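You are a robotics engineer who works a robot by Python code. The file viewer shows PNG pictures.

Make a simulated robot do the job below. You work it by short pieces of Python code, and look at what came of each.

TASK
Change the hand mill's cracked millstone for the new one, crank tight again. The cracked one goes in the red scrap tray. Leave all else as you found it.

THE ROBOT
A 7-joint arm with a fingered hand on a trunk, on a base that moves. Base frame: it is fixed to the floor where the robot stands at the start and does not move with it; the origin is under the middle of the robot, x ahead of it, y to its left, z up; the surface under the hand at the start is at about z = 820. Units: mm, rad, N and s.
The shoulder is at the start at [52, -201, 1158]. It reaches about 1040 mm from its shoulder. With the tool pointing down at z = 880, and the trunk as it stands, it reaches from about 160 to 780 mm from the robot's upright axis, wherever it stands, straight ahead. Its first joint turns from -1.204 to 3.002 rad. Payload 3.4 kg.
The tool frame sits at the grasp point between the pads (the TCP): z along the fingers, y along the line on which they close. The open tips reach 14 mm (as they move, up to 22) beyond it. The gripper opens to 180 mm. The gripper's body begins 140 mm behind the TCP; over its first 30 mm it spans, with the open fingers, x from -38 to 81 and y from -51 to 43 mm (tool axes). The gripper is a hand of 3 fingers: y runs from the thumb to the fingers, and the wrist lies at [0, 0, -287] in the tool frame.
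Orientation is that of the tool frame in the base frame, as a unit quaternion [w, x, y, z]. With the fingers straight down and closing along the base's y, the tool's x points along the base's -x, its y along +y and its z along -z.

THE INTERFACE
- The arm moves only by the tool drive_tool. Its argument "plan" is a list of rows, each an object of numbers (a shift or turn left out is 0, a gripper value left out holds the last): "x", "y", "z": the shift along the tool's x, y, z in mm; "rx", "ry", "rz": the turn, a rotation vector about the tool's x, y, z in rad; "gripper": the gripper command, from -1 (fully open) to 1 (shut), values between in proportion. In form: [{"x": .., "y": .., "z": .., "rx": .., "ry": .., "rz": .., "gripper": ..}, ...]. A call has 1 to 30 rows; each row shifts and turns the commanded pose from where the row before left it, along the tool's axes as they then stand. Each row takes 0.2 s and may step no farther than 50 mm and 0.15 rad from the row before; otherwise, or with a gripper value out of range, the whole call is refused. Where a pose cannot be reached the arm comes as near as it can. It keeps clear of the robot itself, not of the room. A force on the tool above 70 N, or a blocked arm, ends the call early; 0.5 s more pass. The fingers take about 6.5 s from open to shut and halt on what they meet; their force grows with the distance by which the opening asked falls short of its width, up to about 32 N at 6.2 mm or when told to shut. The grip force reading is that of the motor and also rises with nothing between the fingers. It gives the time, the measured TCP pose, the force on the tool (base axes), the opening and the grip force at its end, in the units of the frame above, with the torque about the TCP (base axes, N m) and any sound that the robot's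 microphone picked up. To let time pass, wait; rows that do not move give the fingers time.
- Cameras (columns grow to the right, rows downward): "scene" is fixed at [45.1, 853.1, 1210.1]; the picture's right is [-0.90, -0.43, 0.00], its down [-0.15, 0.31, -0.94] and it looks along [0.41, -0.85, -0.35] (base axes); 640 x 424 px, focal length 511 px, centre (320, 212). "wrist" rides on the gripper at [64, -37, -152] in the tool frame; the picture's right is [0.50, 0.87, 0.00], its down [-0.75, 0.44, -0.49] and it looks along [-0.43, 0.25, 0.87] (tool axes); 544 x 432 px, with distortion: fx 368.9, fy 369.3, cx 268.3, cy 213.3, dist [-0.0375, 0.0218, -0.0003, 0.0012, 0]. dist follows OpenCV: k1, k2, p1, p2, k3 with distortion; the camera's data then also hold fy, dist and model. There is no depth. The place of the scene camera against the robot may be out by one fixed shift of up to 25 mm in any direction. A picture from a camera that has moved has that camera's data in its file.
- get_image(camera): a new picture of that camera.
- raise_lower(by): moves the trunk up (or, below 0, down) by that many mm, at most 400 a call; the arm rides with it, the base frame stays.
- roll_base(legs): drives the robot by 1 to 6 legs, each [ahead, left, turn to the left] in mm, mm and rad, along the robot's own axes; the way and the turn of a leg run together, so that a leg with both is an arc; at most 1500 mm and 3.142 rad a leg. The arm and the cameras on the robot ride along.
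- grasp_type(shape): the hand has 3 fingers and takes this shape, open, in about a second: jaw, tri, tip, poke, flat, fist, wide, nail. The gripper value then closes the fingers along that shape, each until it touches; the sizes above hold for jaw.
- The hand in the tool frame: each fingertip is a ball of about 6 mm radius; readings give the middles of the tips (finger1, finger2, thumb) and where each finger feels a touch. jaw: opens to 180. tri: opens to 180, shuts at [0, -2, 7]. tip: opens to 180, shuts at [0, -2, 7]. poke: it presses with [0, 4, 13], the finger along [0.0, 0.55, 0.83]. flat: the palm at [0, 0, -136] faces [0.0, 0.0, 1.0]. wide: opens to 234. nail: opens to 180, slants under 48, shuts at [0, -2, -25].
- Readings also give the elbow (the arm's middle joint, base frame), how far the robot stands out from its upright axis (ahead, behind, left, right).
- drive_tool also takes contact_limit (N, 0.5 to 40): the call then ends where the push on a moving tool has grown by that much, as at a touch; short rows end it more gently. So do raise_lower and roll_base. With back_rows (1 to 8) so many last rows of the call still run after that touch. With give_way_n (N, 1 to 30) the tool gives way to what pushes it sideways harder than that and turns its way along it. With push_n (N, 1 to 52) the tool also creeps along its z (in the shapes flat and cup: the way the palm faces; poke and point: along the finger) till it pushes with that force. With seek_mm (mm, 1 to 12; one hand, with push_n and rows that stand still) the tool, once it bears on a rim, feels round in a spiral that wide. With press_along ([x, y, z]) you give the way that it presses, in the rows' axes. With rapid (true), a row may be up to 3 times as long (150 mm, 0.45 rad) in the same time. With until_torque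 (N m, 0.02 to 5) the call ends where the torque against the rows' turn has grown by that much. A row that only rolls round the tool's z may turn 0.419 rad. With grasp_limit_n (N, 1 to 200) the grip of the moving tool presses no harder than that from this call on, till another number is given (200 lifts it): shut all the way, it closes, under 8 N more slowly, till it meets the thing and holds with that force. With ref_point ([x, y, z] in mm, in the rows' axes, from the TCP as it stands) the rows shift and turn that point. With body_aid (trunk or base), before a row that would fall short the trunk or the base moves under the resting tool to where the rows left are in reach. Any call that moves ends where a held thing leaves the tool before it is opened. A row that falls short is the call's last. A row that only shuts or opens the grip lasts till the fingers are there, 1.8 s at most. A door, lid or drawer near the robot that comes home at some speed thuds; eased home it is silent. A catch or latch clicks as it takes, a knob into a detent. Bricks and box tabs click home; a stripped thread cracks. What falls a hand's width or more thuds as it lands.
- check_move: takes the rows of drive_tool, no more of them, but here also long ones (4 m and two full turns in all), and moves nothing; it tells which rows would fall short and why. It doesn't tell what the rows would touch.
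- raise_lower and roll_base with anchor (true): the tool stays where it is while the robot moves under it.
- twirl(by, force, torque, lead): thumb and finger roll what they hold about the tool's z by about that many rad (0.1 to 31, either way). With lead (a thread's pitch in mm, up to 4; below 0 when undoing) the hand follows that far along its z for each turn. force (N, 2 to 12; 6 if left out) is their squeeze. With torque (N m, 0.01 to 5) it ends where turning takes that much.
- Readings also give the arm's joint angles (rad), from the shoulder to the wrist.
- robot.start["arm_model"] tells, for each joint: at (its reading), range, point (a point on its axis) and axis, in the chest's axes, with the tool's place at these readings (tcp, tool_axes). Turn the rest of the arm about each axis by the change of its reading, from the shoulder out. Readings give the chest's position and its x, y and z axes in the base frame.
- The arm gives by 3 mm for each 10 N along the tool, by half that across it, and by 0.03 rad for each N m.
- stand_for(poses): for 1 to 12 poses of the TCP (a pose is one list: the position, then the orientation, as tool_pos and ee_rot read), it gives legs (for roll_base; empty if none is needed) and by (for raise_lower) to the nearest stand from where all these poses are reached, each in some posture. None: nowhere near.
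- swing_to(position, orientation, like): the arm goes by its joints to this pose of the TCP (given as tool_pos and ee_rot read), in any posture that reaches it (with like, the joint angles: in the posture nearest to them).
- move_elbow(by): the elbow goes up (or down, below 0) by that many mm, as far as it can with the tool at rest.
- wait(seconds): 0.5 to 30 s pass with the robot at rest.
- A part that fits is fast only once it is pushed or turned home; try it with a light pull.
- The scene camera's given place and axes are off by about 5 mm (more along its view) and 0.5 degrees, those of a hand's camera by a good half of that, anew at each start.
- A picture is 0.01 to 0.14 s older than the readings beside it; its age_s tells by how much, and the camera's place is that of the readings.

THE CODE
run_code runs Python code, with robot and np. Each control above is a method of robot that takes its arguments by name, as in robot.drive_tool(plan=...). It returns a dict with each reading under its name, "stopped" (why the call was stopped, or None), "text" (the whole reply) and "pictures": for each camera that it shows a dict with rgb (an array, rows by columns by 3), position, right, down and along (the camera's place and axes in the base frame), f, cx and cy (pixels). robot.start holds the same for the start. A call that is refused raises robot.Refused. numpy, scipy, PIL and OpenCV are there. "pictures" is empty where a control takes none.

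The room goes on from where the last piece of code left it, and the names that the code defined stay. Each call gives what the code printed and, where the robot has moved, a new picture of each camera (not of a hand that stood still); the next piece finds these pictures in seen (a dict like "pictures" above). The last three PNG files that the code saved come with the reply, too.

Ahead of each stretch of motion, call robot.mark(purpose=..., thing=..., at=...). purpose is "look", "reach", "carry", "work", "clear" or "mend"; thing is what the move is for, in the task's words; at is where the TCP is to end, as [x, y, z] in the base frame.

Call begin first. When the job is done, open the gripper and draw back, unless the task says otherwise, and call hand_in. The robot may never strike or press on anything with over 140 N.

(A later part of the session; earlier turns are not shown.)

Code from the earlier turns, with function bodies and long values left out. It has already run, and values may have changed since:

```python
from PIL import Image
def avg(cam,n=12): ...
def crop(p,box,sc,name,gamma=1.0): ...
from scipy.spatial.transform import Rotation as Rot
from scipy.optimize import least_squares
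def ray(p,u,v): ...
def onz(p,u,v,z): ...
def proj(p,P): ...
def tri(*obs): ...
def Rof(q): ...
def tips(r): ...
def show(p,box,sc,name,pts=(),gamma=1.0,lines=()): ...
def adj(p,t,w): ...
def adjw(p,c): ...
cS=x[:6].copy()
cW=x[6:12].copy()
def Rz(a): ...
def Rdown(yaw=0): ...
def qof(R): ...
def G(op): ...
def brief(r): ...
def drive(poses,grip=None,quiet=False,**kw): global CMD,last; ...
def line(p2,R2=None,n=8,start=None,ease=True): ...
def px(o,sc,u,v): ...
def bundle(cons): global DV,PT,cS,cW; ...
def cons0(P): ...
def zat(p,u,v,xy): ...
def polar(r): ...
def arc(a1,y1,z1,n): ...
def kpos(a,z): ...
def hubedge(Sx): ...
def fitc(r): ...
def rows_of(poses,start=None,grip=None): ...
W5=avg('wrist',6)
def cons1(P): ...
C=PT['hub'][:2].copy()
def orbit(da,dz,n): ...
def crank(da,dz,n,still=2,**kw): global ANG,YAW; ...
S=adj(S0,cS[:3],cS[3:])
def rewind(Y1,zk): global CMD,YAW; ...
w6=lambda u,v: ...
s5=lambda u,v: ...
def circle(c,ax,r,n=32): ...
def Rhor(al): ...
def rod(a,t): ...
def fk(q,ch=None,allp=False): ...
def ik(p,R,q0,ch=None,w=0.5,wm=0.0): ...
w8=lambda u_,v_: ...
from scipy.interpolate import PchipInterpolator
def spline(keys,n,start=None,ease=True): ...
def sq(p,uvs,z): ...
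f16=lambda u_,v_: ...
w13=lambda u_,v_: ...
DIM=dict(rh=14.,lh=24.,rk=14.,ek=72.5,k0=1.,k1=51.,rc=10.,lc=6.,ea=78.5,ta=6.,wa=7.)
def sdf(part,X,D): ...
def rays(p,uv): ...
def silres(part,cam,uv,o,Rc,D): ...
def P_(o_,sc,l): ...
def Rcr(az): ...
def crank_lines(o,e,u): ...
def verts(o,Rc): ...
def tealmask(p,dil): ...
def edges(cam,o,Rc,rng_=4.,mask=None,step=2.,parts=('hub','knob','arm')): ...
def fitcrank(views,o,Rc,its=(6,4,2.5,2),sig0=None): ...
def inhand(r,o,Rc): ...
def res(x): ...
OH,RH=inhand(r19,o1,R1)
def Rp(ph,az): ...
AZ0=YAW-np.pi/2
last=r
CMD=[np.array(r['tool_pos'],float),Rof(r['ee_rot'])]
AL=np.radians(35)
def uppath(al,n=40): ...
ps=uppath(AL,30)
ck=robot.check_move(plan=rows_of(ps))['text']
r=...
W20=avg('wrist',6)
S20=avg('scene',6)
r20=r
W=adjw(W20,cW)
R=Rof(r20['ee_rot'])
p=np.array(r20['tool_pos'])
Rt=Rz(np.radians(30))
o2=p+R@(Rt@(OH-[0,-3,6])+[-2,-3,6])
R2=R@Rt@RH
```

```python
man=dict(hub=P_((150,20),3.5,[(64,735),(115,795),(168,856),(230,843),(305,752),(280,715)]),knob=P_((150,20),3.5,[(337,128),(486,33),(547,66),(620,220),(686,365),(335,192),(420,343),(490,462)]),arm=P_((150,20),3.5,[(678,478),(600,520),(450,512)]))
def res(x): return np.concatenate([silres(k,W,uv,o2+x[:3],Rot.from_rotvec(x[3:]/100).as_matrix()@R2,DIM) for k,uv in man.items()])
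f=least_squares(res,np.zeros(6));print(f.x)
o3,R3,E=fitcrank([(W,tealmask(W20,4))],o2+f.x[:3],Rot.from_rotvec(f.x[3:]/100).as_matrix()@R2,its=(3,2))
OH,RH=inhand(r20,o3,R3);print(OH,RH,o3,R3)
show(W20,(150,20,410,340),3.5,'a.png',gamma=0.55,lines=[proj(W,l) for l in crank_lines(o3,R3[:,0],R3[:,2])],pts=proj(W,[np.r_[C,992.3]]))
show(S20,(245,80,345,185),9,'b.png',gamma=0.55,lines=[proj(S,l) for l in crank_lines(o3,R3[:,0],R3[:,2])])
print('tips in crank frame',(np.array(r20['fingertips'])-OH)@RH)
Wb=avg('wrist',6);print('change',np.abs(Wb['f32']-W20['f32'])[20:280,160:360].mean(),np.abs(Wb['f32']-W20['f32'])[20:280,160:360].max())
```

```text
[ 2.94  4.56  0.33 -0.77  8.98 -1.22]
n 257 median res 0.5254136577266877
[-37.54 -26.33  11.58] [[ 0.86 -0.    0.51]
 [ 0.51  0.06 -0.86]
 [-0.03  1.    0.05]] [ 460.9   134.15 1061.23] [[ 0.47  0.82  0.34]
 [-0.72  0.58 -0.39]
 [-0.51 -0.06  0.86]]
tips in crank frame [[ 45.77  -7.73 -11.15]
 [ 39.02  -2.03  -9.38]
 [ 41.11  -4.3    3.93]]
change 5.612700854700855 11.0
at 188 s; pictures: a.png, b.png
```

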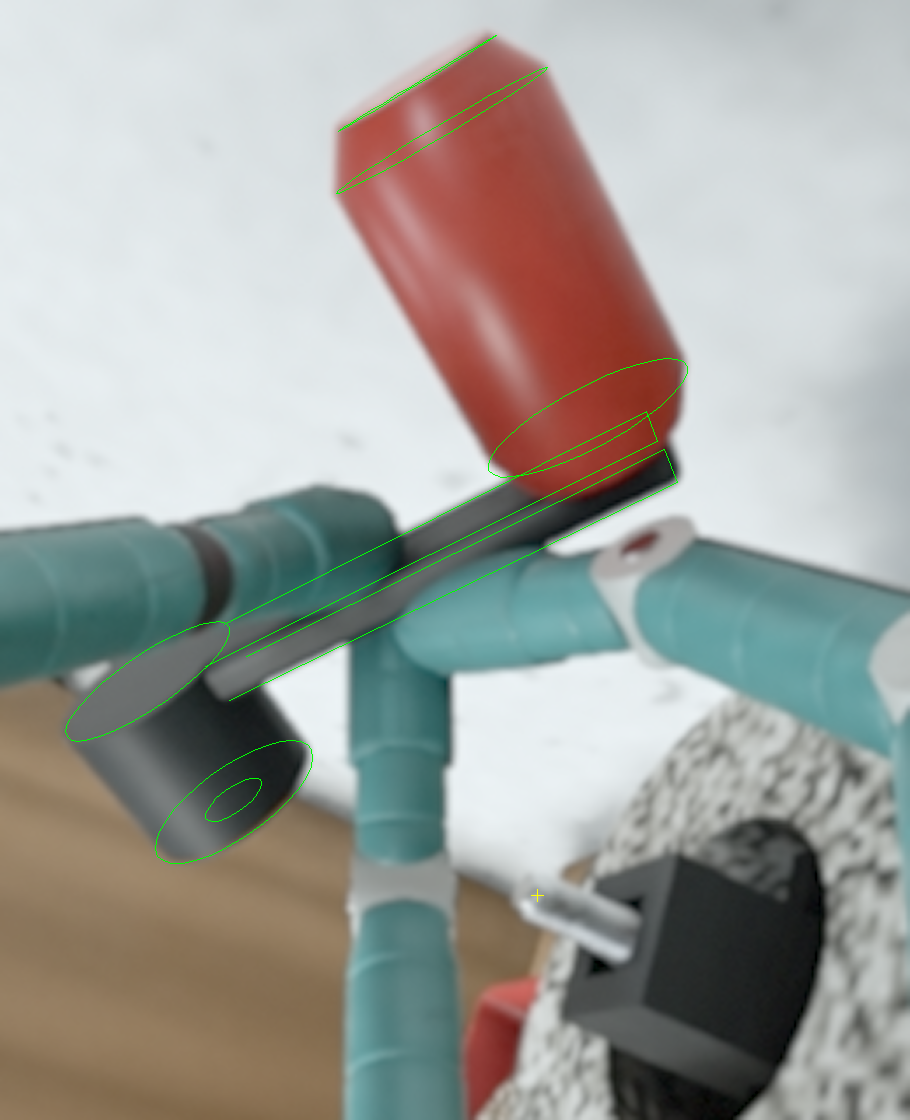

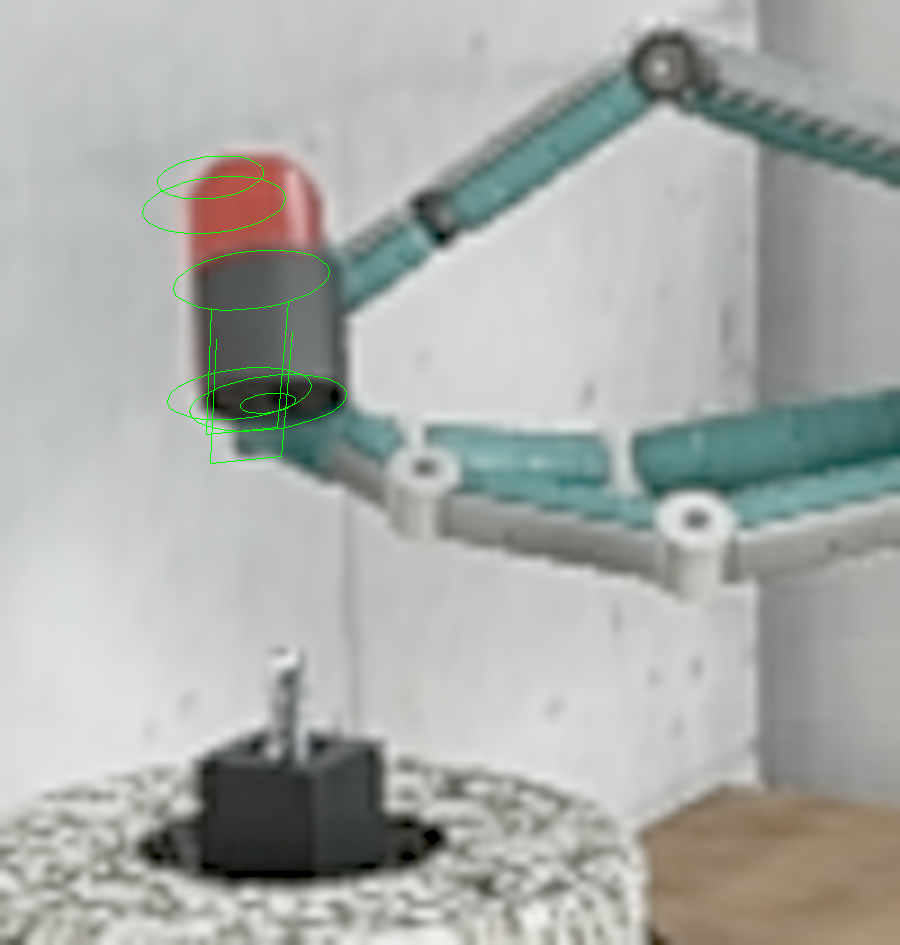

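```python
s20=lambda u_,v_:px((245,80),9,u_,v_)
J={}
for n,a,b in(('f2 distal',(263.5,273),s20(424,497)),('f2 knuckle',(266.5,381),s20(697,547)),('thumb distal',(209,183),s20(435,218)),('thumb knuckle',(82,196),s20(664,66))):
    P,d=tri((W,*a),(S,*b));J[n]=R.T@(P-p);print(n,J[n],d)
print('stud top',tri((W,*px((150,20),3.5,527,893)),(S,*s20(286,653))))
o3,R3,E=fitcrank([(W,tealmask(W20,4)),(S|{'f32':S20['f32'],'rgb':S20['rgb']},tealmask(S20,1))],o3-4*R[:,2],Rot.from_rotvec(R3[:,0]*0.05).as_matrix()@R3,its=(5,3,2,2))
OH,RH=inhand(r20,o3,R3);print(OH,RH,o3)
print('tips in crank frame',(np.array(r20['fingertips'])-OH)@RH)
print('joints in crank frame',{k:(v-OH)@RH for k,v in J.items()})
show(W20,(150,20,410,340),3.5,'a.png',gamma=0.55,lines=[proj(W,l) for l in crank_lines(o3,R3[:,0],R3[:,2])],pts=proj(W,[np.r_[C,992.3]]))
show(S20,(245,80,345,185),9,'b.png',gamma=0.55,lines=[proj(S,l) for l in crank_lines(o3,R3[:,0],R3[:,2])])
```

```text
f2 distal [-32.01  14.29 -18.79] [1.4, 1.4]
f2 knuckle [-42.98  22.72 -66.85] [2.7, 2.7]
thumb distal [  1.1  -29.64 -26.75] [0.8, 0.8]
thumb knuckle [  3.27 -57.68 -70.99] [0.4, 0.4]
stud top (array([456.12, 134.91, 993.46]), [0.4, 0.4])
n 290 median res 0.560026331418733
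[-37.48 -26.44  11.26] [[ 0.86  0.    0.51]
 [ 0.51  0.06 -0.86]
 [-0.03  1.    0.05]] [ 460.67  133.9  1061.34]
tips in crank frame [[ 45.75  -7.53 -11.2 ]
 [ 39.01  -1.81  -9.47]
 [ 41.09  -4.02   3.86]]
joints in crank frame {'f2 distal': array([ 26.41, -27.62, -33.64]), 'f2 knuckle': array([ 22.73, -75.11, -48.88]), 'thumb distal': array([ 32.66, -38.11,  20.59]), 'thumb knuckle': array([ 21.53, -83.91,  43.54])}
at 188 s; pictures: a.png, b.png
```

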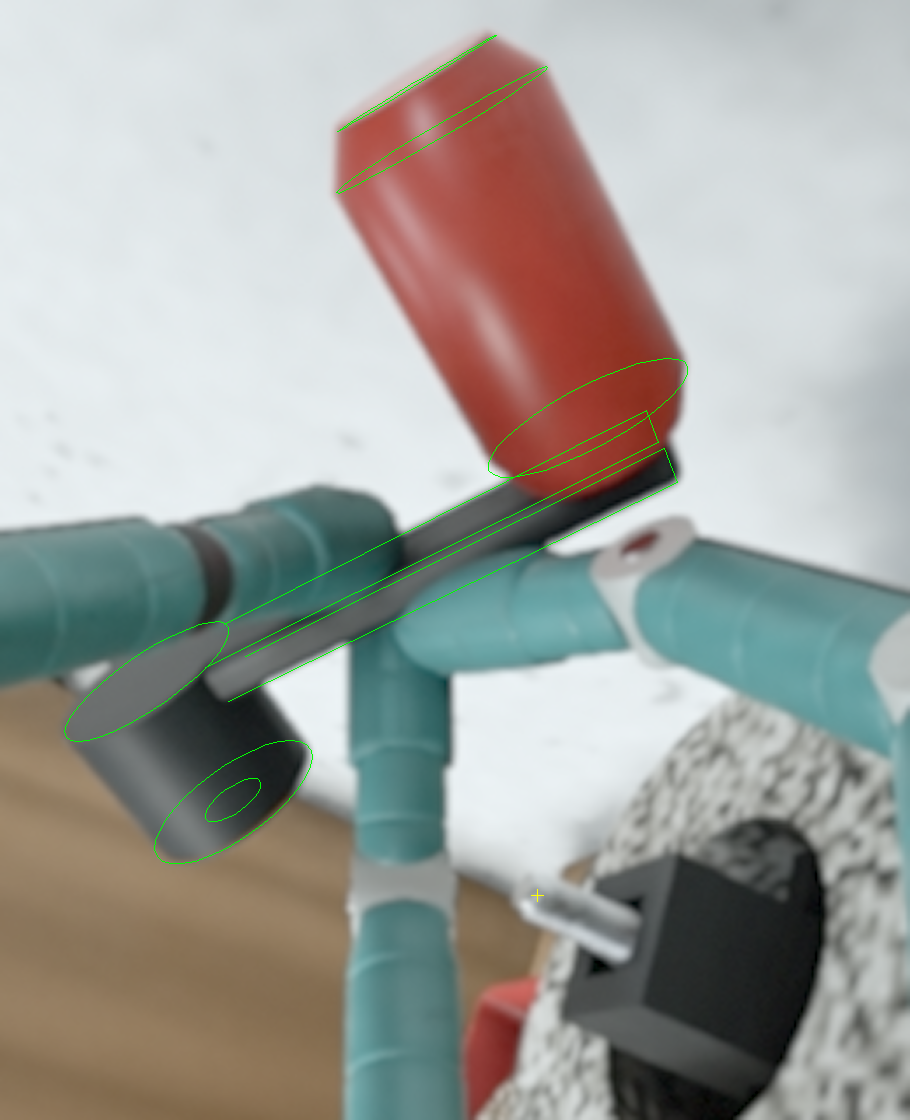

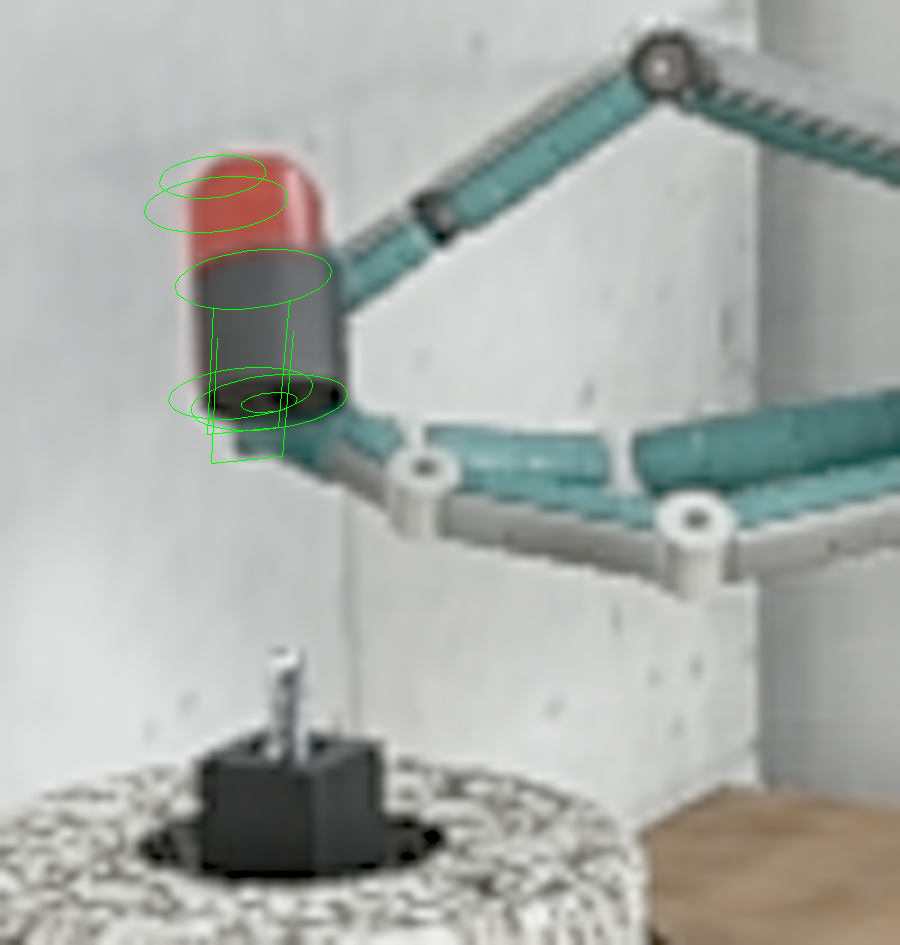

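```python
def fitcrank(views,o,Rc,its=(6,4,2.5,2)):
    for rg_ in its:
        E=[edges(c,o,Rc,rg_ if 'dist' in c else min(rg_,3),m,2. if 'dist' in c else 1.) for c,m in views]
        for (c,m),e_ in zip(views,E):
            if 'dist' in c and 'knob' in e_:   # the knob's shiny top gives no clean edge
                top=proj(c,crank_lines(o,Rc[:,0],Rc[:,2])[3])
                e_['knob']=e_['knob'][np.linalg.norm(e_['knob'][:,None]-top,axis=2).min(1)>6]
            if 'dist' not in c: e_.pop('arm',None)
        def res(x):
            R=Rot.from_rotvec(x[3:6]/100).as_matrix()@Rc
            return np.concatenate([(silres(k,c,uv,o+x[:3],R,DIM)-x[6+i])/(.5 if 'dist' in c else .4) for i,((c,m),e_) in enumerate(zip(views,E)) for k,uv in e_.items()]+[x[6:]/.5])
        f=least_squares(res,np.zeros(6+len(views)),loss='soft_l1',max_nfev=25)
        o=o+f.x[:3];Rc=Rot.from_rotvec(f.x[3:6]/100).as_matrix()@Rc
    print('n',len(f.fun),'median res %.2f'%np.median(np.abs(f.fun)),'bias',f.x[6:])
    return o,Rc,E
def measure(o=None,Rc=None,n=6,its=(6,4,2.5,2),wb=(150,20,410,340),sb=(245,80,345,185)):
    global OH,RH,OC,RC,WW,SS
    WW=adjw(avg('wrist',n),cW);SS=adj(avg('scene',n),cS[:3],cS[3:]);R=Rof(last['ee_rot']);p=np.array(last['tool_pos'])
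    if o is None: o,Rc=p+R@OH,R@RH
    OC,RC,E=fitcrank([(WW,tealmask(WW,4)),(SS,tealmask(SS,1))],o,Rc,its)
    OH,RH=inhand(last,OC,RC)
    print('in hand',OH,'tilt %.1f'%np.degrees(np.arctan2(RH[1,0],RH[0,0])),'hub top',OC,'mouth',OC-DIM['lh']*RC[:,2],'axis',np.round(RC[:,2],3).tolist(),'az %.1f'%np.degrees(np.arctan2(RC[1,0],RC[0,0])))
    L=crank_lines(OC,RC[:,0],RC[:,2])
    show(WW,wb,3.5,'a.png',gamma=0.55,lines=[proj(WW,l) for l in L],pts=proj(WW,[STUD]))
    show(SS,sb,9,'b.png',gamma=0.55,lines=[proj(SS,l) for l in L],pts=proj(SS,[STUD]))
STUD=np.array([456.2,134.8,993.4])
Rn=Rz(np.radians(31))@np.array([[1,0,0],[0,0,-1],[0,1,0.]])
measure(p+R@[-35.5,-26.3,7],R@Rn)
def level(Rc):
    ax=np.cross(Rc[:,2],[0,0,1]);return Rot.from_rotvec(ax/np.linalg.norm(ax)*np.arcsin(np.linalg.norm(ax))).as_matrix()
def aim(mouth,dR):
    m=OC-DIM['lh']*RC[:,2];p=np.array(last['tool_pos'])
    return CMD[0]+(mouth+dR@(p-m)-p),dR@CMD[1]
pt,Rt=aim(STUD+[0,0,17],level(RC));print(pt)
ps=line(pt,Rt,12);ck=robot.check_move(plan=rows_of(ps))['text'];print(ck)
if ck.startswith('every') and 25<np.degrees(np.arccos(RC[2,2]))<36:
    r=drive(ps);measure()
```

```text
n 258 median res 0.21 bias [-0.58 -0.85]
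in hand [-36.45 -26.75   7.83] tilt 30.3 hub top [ 458.46  131.1  1061.65] mouth [ 452.62  141.27 1041.53] axis [0.251, -0.437, 0.864] az -57.2
[ 476.99   93.58 1030.33]
every row is in reach
fingertips at the last pose, as now bent (base frame): [[477.0, 95.0, 1023.0], [478.0, 102.0, 1024.0], [479.0, 101.0, 1038.0]]
{'stopped': None, 'clock': 191.1, 'tool_pos': [475.6, 93.8, 1030.6], 'ee_rot': [-0.506, 0.706, -0.158, 0.47], 'wrist_force': [0.3, 0.2, -1.2], 'wrist_torque': [-0.01, 0.02, 0.02], 'opening': 7.8, 'finger_force': 25.8, 'joint angles': [0.916, 1.1, -1.243, 2.197, -0.567, -0.466, -1.979]}
    {'fingertips': [[-4.2, 4.8, 2.7], [-7.5, 2.3, 6.7], [-0.2, -9.0, 6.2]], 'touch': [None, [-5.4, 0.7, 5.6], [0.1, -6.8, 6.1]], "joints allow a turn about the tool's z of": [6.283, -1.92]}
n 335 median res 0.23 bias [-0.49 -0.72]
in hand [-35.19 -24.95   7.66] tilt 29.7 hub top [ 457.71  133.65 1034.05] mouth [ 457.35  133.11 1010.78] axis [0.015, 0.023, 1.0] az -58.3
at 191 s; pictures: scene, wrist, a.png, b.png
```

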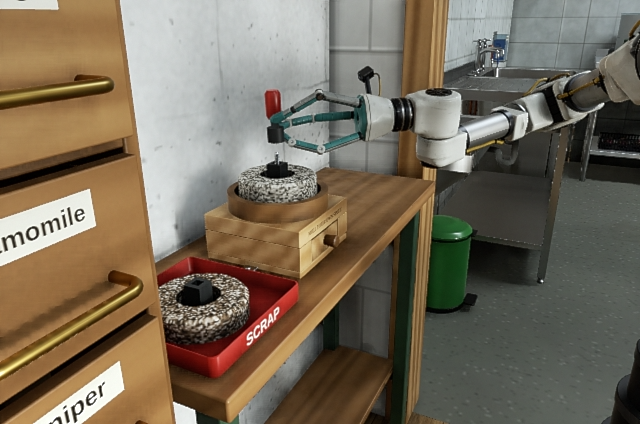

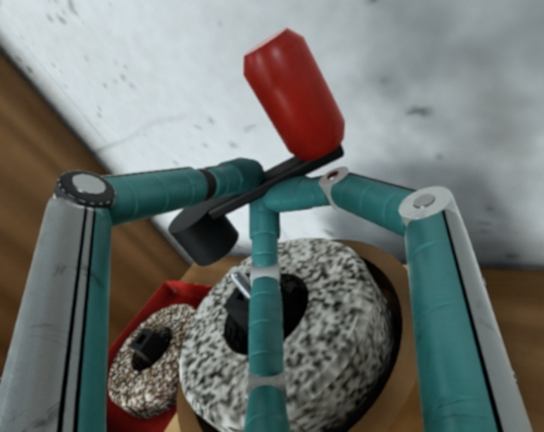

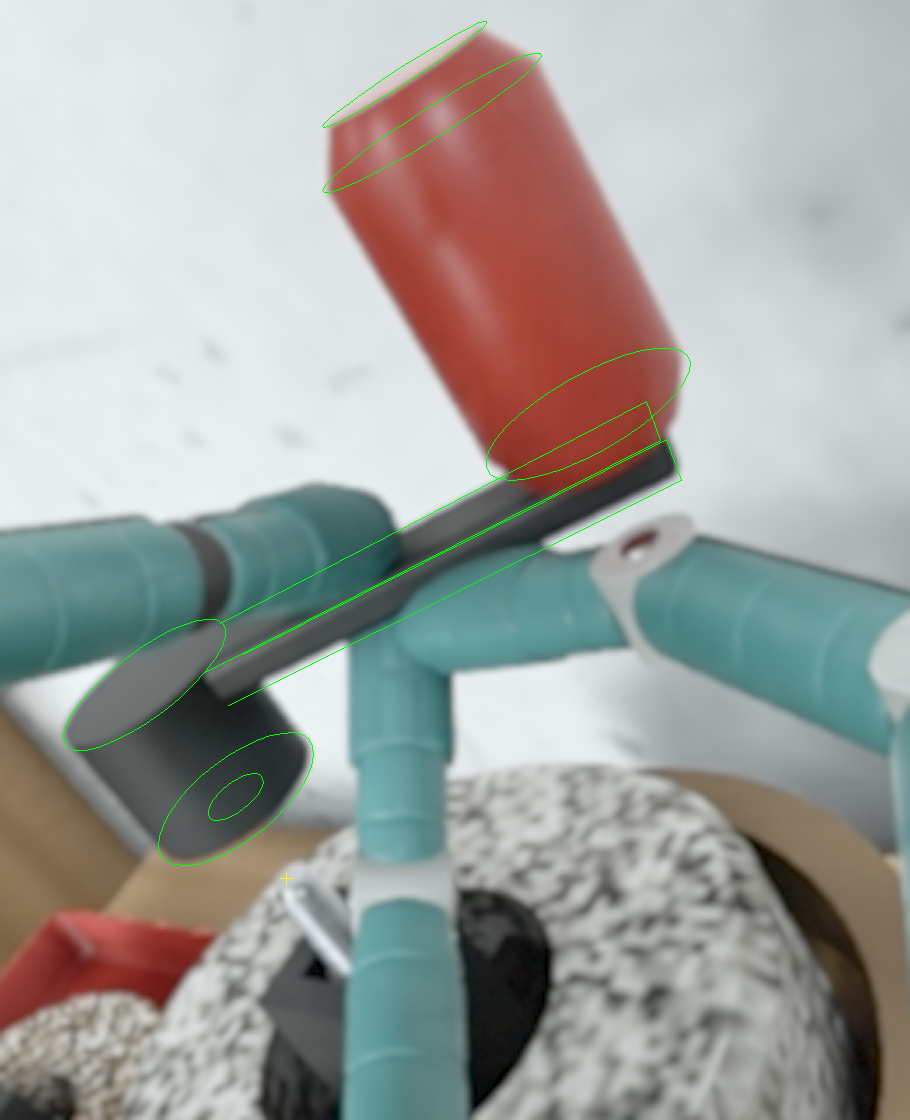

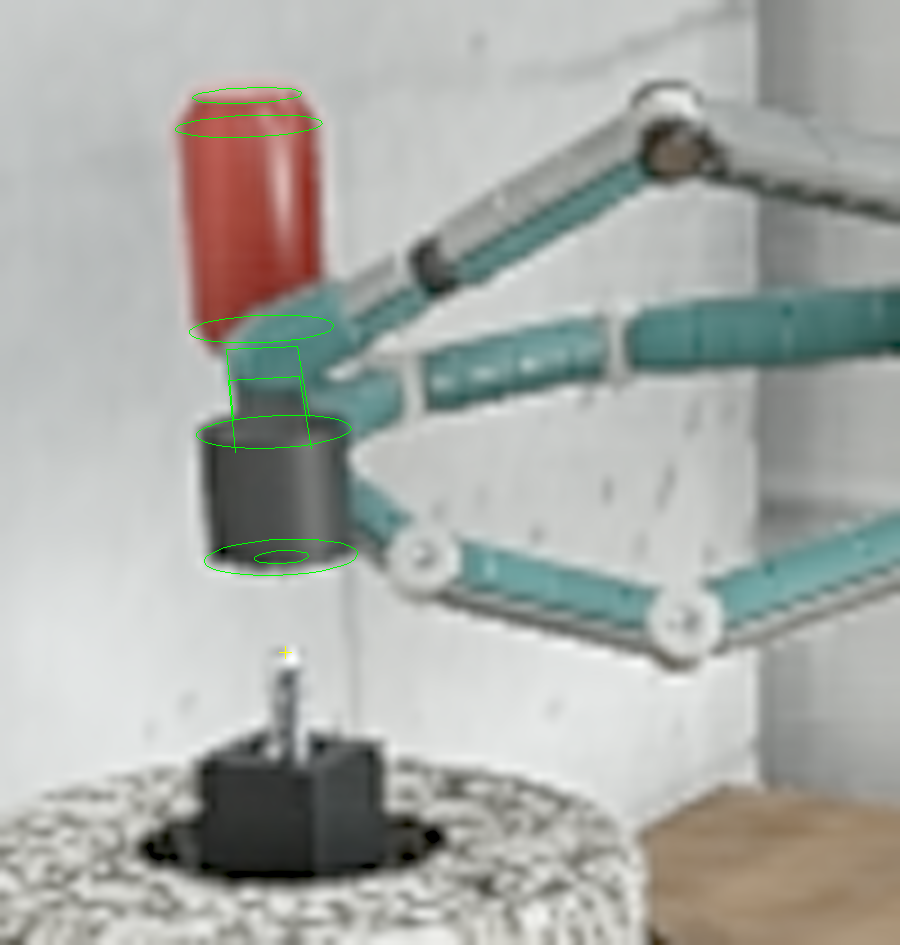

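```python
pt,Rt=aim(STUD+[0,0,4],level(RC));print(pt-CMD[0])
r=drive(line(pt,Rt,6));measure()
L=crank_lines(OC,RC[:,0],RC[:,2])[:3]+[circle(STUD,[0,0,1],4),circle(STUD-[0,0,12],[0,0,1],4)]
crop(WW,(160,195,270,300),5,'a.png',0.7);a=np.array(Image.open('a.png'));show(WW,(160,195,270,300),5,'a.png',gamma=0.7,lines=[proj(WW,l) for l in L]);b=np.array(Image.open('a.png'));Image.fromarray(np.hstack([a,b])).save('a.png')
crop(SS,(258,125,296,175),14,'b.png',0.8);a=np.array(Image.open('b.png'));show(SS,(258,125,296,175),14,'b.png',gamma=0.8,lines=[proj(SS,l) for l in L]);b=np.array(Image.open('b.png'));Image.fromarray(np.hstack([a,b])).save('b.png')
```

```text
[ -1.45   1.24 -14.01]
{'stopped': None, 'clock': 192.7, 'tool_pos': [475.1, 94.1, 1015.5], 'ee_rot': [-0.515, 0.696, -0.159, 0.474], 'wrist_force': [-0.1, 0.0, -1.0], 'wrist_torque': [0.03, 0.04, -0.02], 'opening': 7.3, 'finger_force': 25.4, 'joint angles': [0.82, 1.073, -1.175, 2.157, -0.689, -0.435, -1.906]}
    {'fingertips': [[-3.1, 4.8, 3.1], [-7.5, 2.3, 6.7], [-0.2, -9.0, 6.2]], 'touch': [None, [-5.6, 2.5, 5.8], [-1.2, -7.1, 6.2]], "joints allow a turn about the tool's z of": [6.283, -1.92]}
n 330 median res 0.37 bias [-0.4  -0.72]
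in hand [-36.44 -26.14   8.  ] tilt 29.4 hub top [ 456.5   135.44 1019.95] mouth [456.11 135.02 996.68] axis [0.017, 0.018, 1.0] az -58.9
at 193 s; pictures: scene, wrist, a.png, b.png
```

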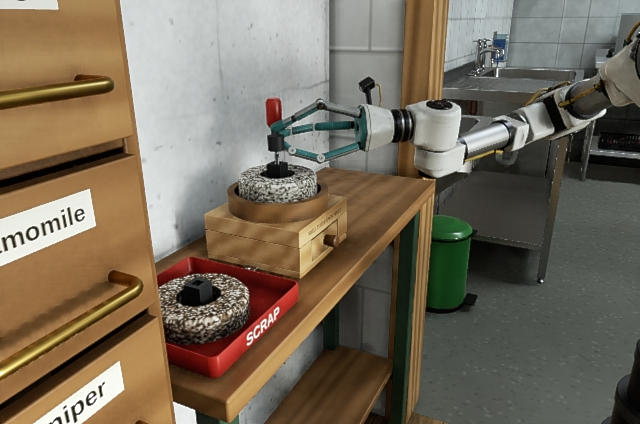

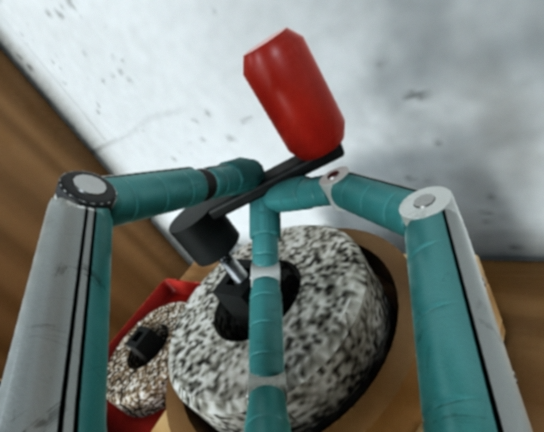

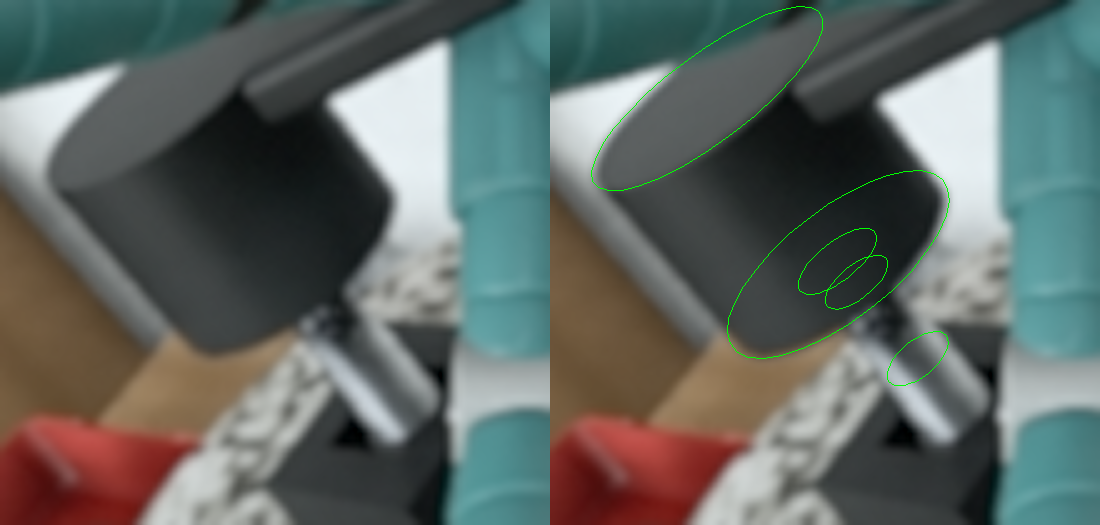

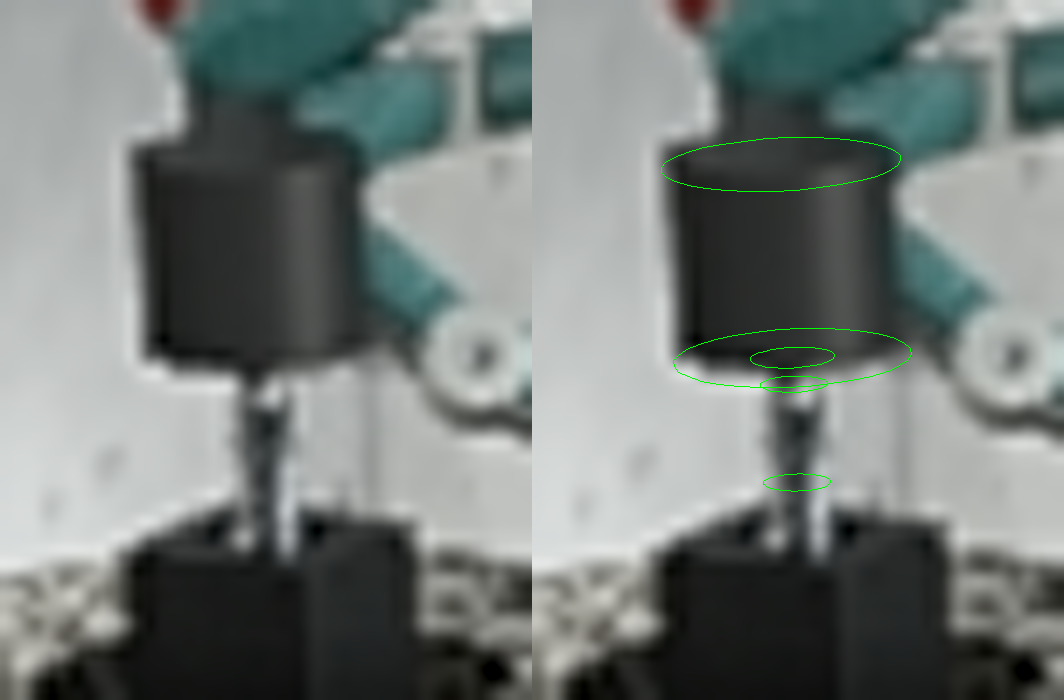

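```python
r=drive(line(CMD[0]+[-.2,-.1,-9],None,6,ease=False),contact_limit=3);measure(wb=(150,20,410,400))
```

```text
{'stopped': None, 'clock': 194.5, 'tool_pos': [473.9, 95.6, 1006.6], 'ee_rot': [-0.515, 0.696, -0.159, 0.474], 'wrist_force': [-0.1, -0.5, -1.3], 'wrist_torque': [0.02, -0.04, 0.02], 'opening': 6.2, 'finger_force': 25.7, 'joint angles': [0.791, 1.063, -1.159, 2.142, -0.724, -0.426, -1.887]}
    {'fingertips': [[-3.1, 4.8, 3.1], [-7.5, 2.3, 6.7], [-0.2, -9.0, 6.2]], 'touch': [None, [-5.9, 1.3, 6.2], [-1.6, -7.4, 6.0]], "joints allow a turn about the tool's z of": [6.283, -1.92]}
n 332 median res 0.21 bias [-0.48 -0.66]
in hand [-34.93 -26.41   8.26] tilt 29.3 hub top [ 456.19  136.14 1012.03] mouth [455.78 135.63 988.75] axis [0.018, 0.022, 1.0] az -58.5
at 194 s; pictures: scene, wrist, a.png, b.png
```

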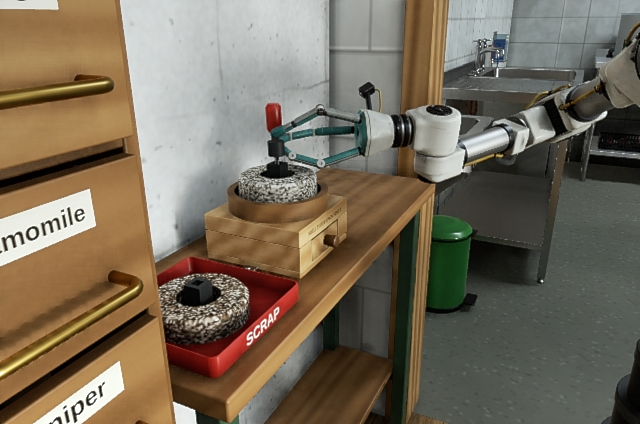

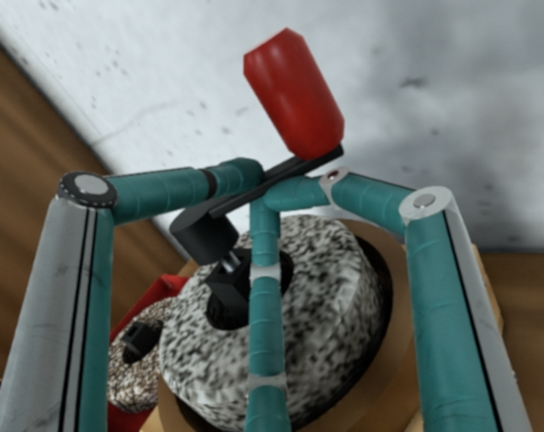

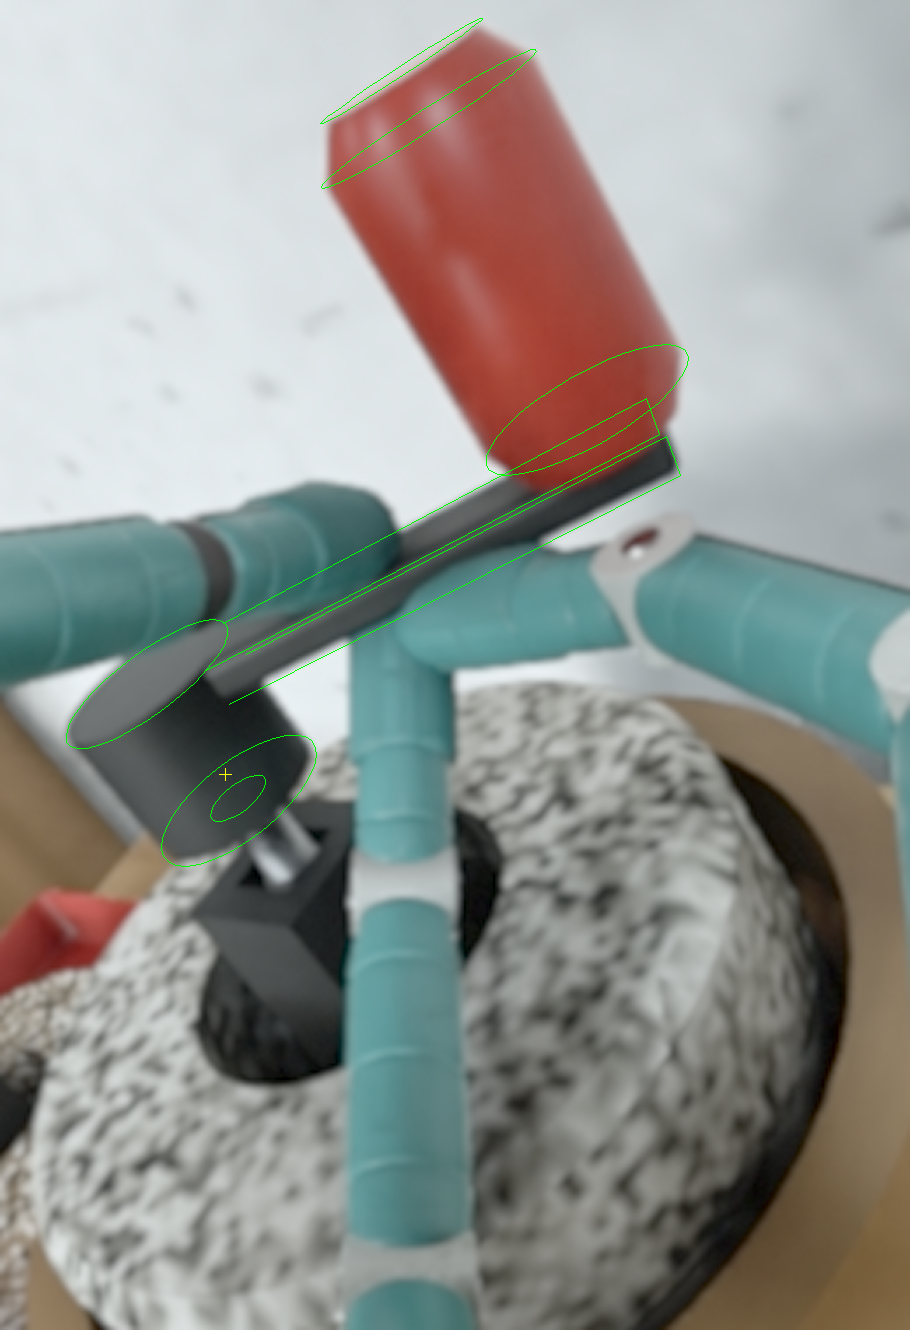

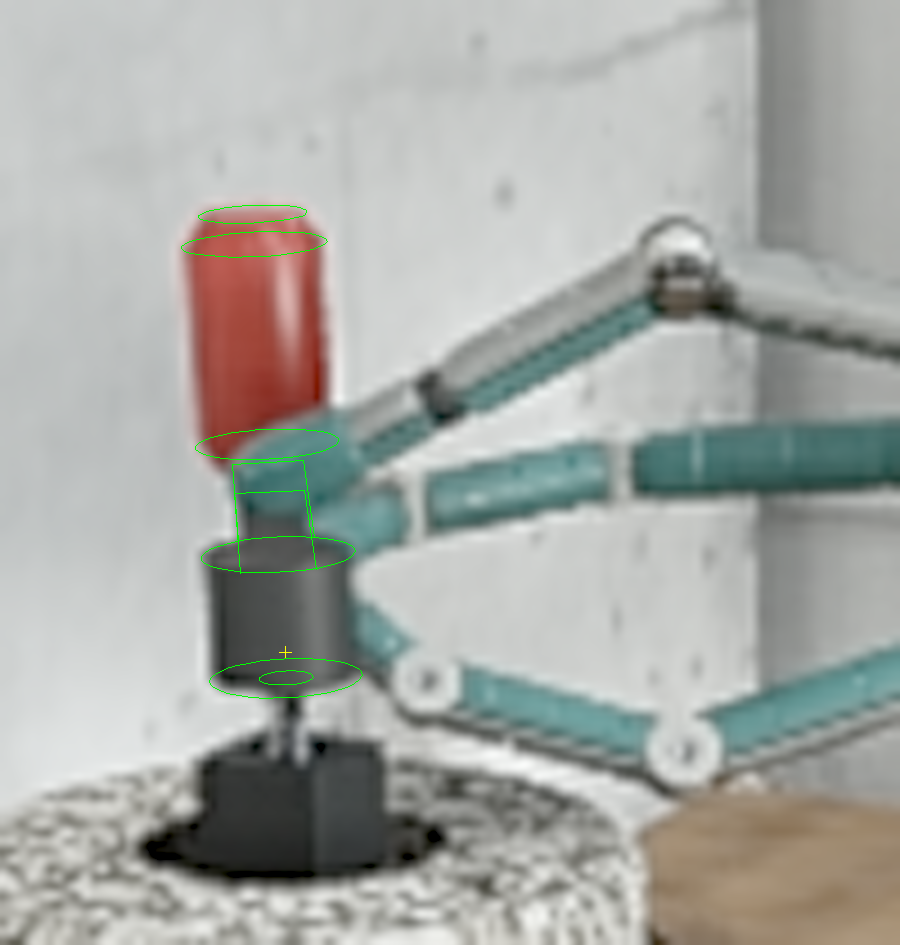

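```python
r=drive(line(CMD[0]+[.2,-.2,-8],None,6,ease=False),contact_limit=3);measure(wb=(150,20,410,400))
```

```text
{'stopped': None, 'clock': 196.3, 'tool_pos': [473.9, 93.2, 999.5], 'ee_rot': [-0.514, 0.697, -0.16, 0.474], 'wrist_force': [0.0, 1.1, 1.1], 'wrist_torque': [0.02, 0.15, 0.0], 'opening': 6.1, 'finger_force': 25.7, 'joint angles': [0.768, 1.059, -1.143, 2.129, -0.752, -0.414, -1.869]}
    {'fingertips': [[-3.1, 4.8, 3.1], [-7.5, 2.3, 6.7], [-0.5, -9.7, 6.8]], 'touch': [None, [-6.1, 1.0, 6.9], [-1.5, -6.8, 7.4]], "joints allow a turn about the tool's z of": [6.283, -1.92]}
n 317 median res 0.24 bias [-0.49 -0.7 ]
in hand [-34.63 -26.55   9.1 ] tilt 29.7 hub top [ 457.09  134.1  1005.16] mouth [456.49 133.65 981.89] axis [0.026, 0.019, 0.999] az -58.8
at 196 s; pictures: scene, wrist, a.png, b.png
```

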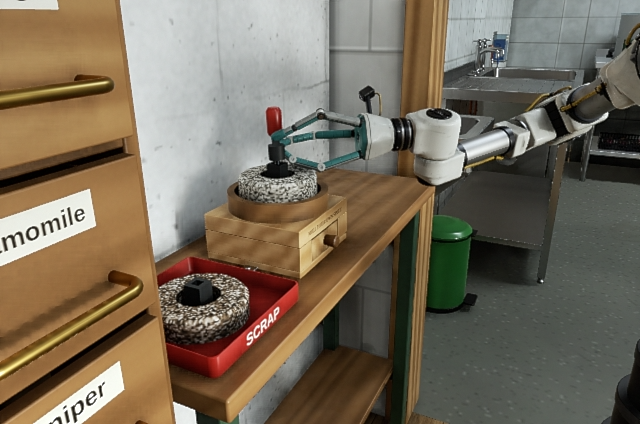

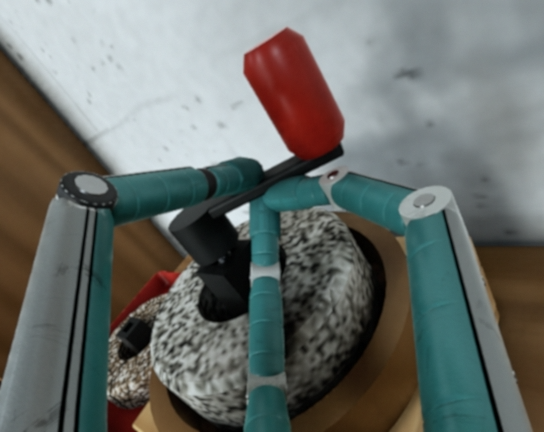

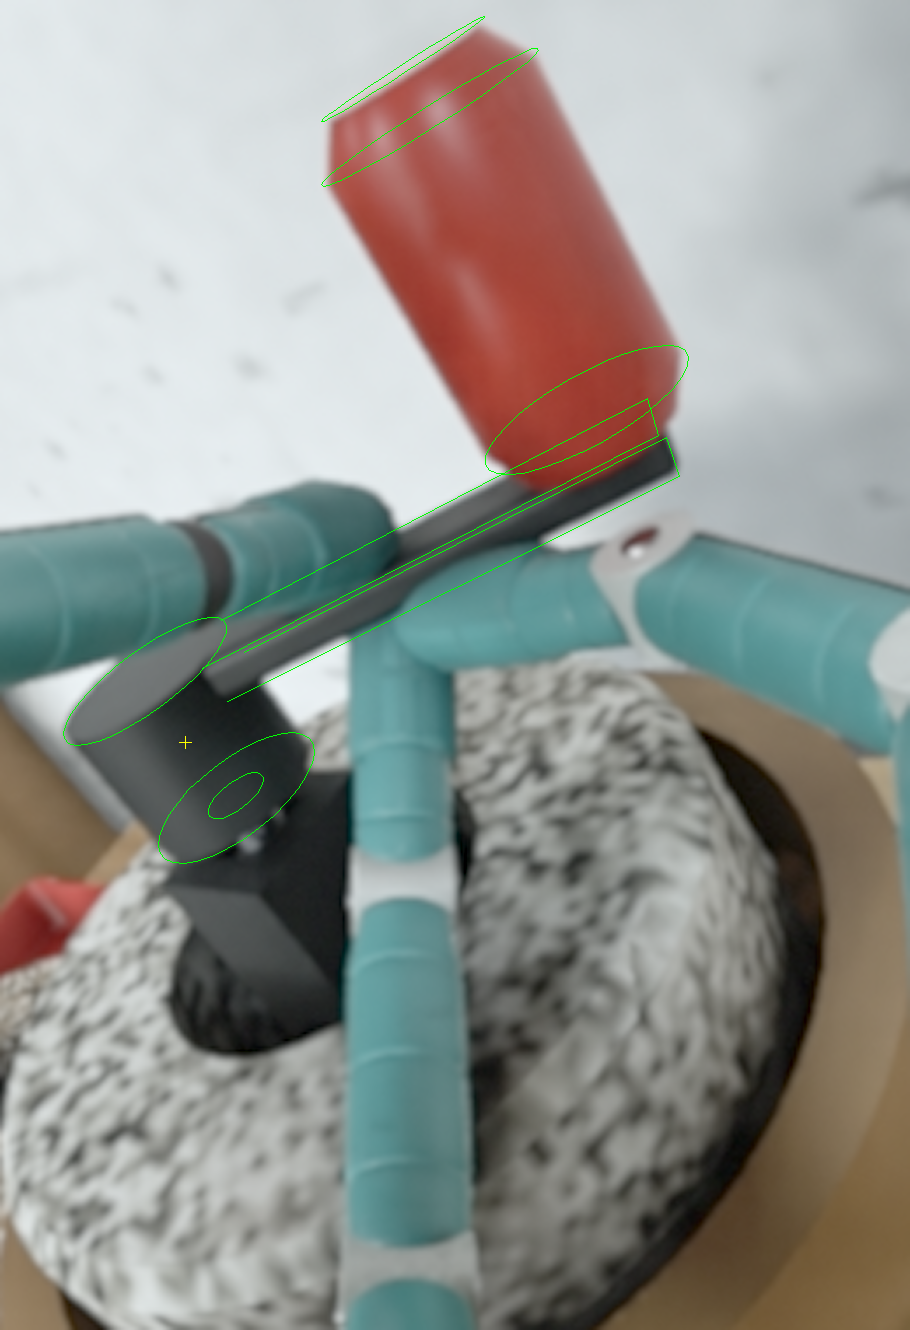

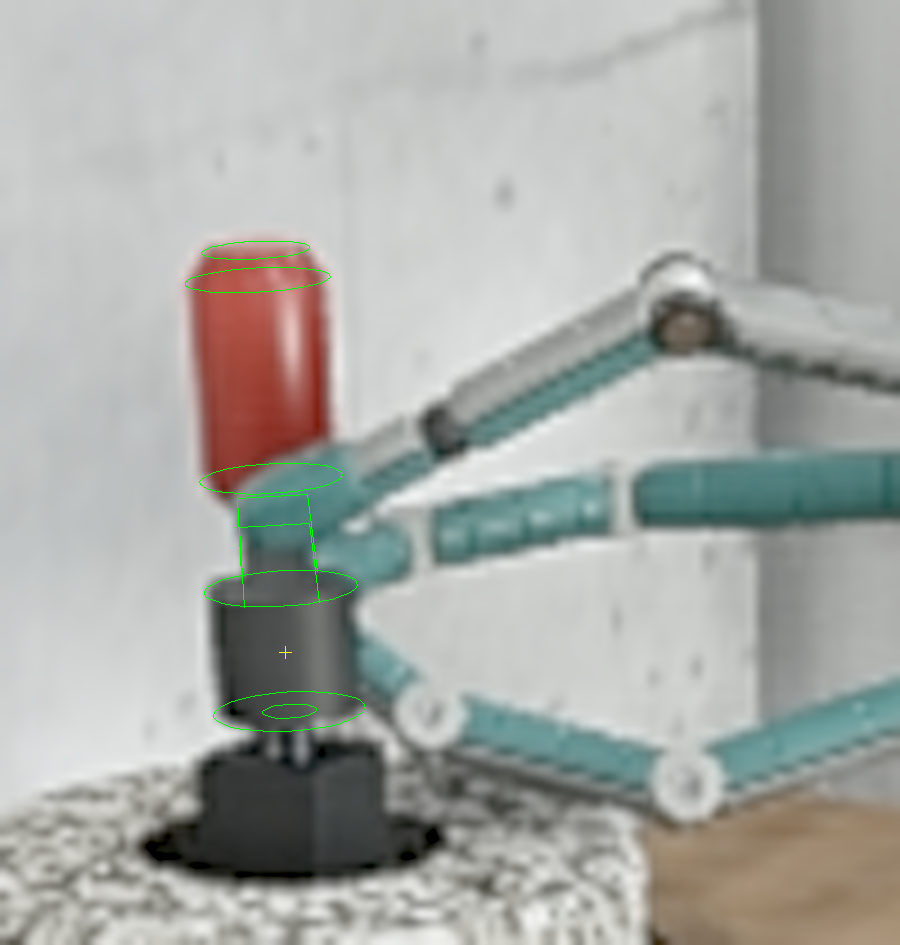

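```python
robot.mark(purpose='clear',thing='crank',at=[450,80,1005])
p0,R0=CMD;piv=np.array([-3,-3.5,6.]);c0=p0+R0@piv
ps=[]
for k in range(1,8):
    Rk=R0@Rz(0.52*k/7);ps.append((c0-Rk@piv+[0,0,-3.0*k/7],Rk))
r=drive(ps,grip=[1,1,1]+[G(19)]*4,grasp_limit_n=8)
measure(OC-[0,0,3],RC,wb=(150,20,410,400))
```

```text
{'stopped': None, 'clock': 198.2, 'tool_pos': [474.3, 93.0, 995.6], 'ee_rot': [-0.62, 0.631, -0.333, 0.326], 'wrist_force': [0.5, -0.3, -0.2], 'wrist_torque': [-0.02, 0.0, 0.0], 'opening': 20.2, 'finger_force': 0.2, 'joint angles': [0.606, 0.997, -0.979, 2.138, -0.654, -0.38, -1.536]}
    {'fingertips': [[13.0, 8.1, 6.4], [-13.8, 8.1, 7.1], [-0.3, -15.8, 7.0]], "joints allow a turn about the tool's z of": [6.283, -2.094]}
n 332 median res 0.37 bias [-0.47 -0.86]
in hand [-44.91  -7.14   8.85] tilt 0.2 hub top [ 456.31  135.11 1002.64] mouth [456.4  135.3  979.36] axis [-0.004, -0.008, 1.0] az -58.1
at 198 s; pictures: scene, wrist, a.png, b.png
```

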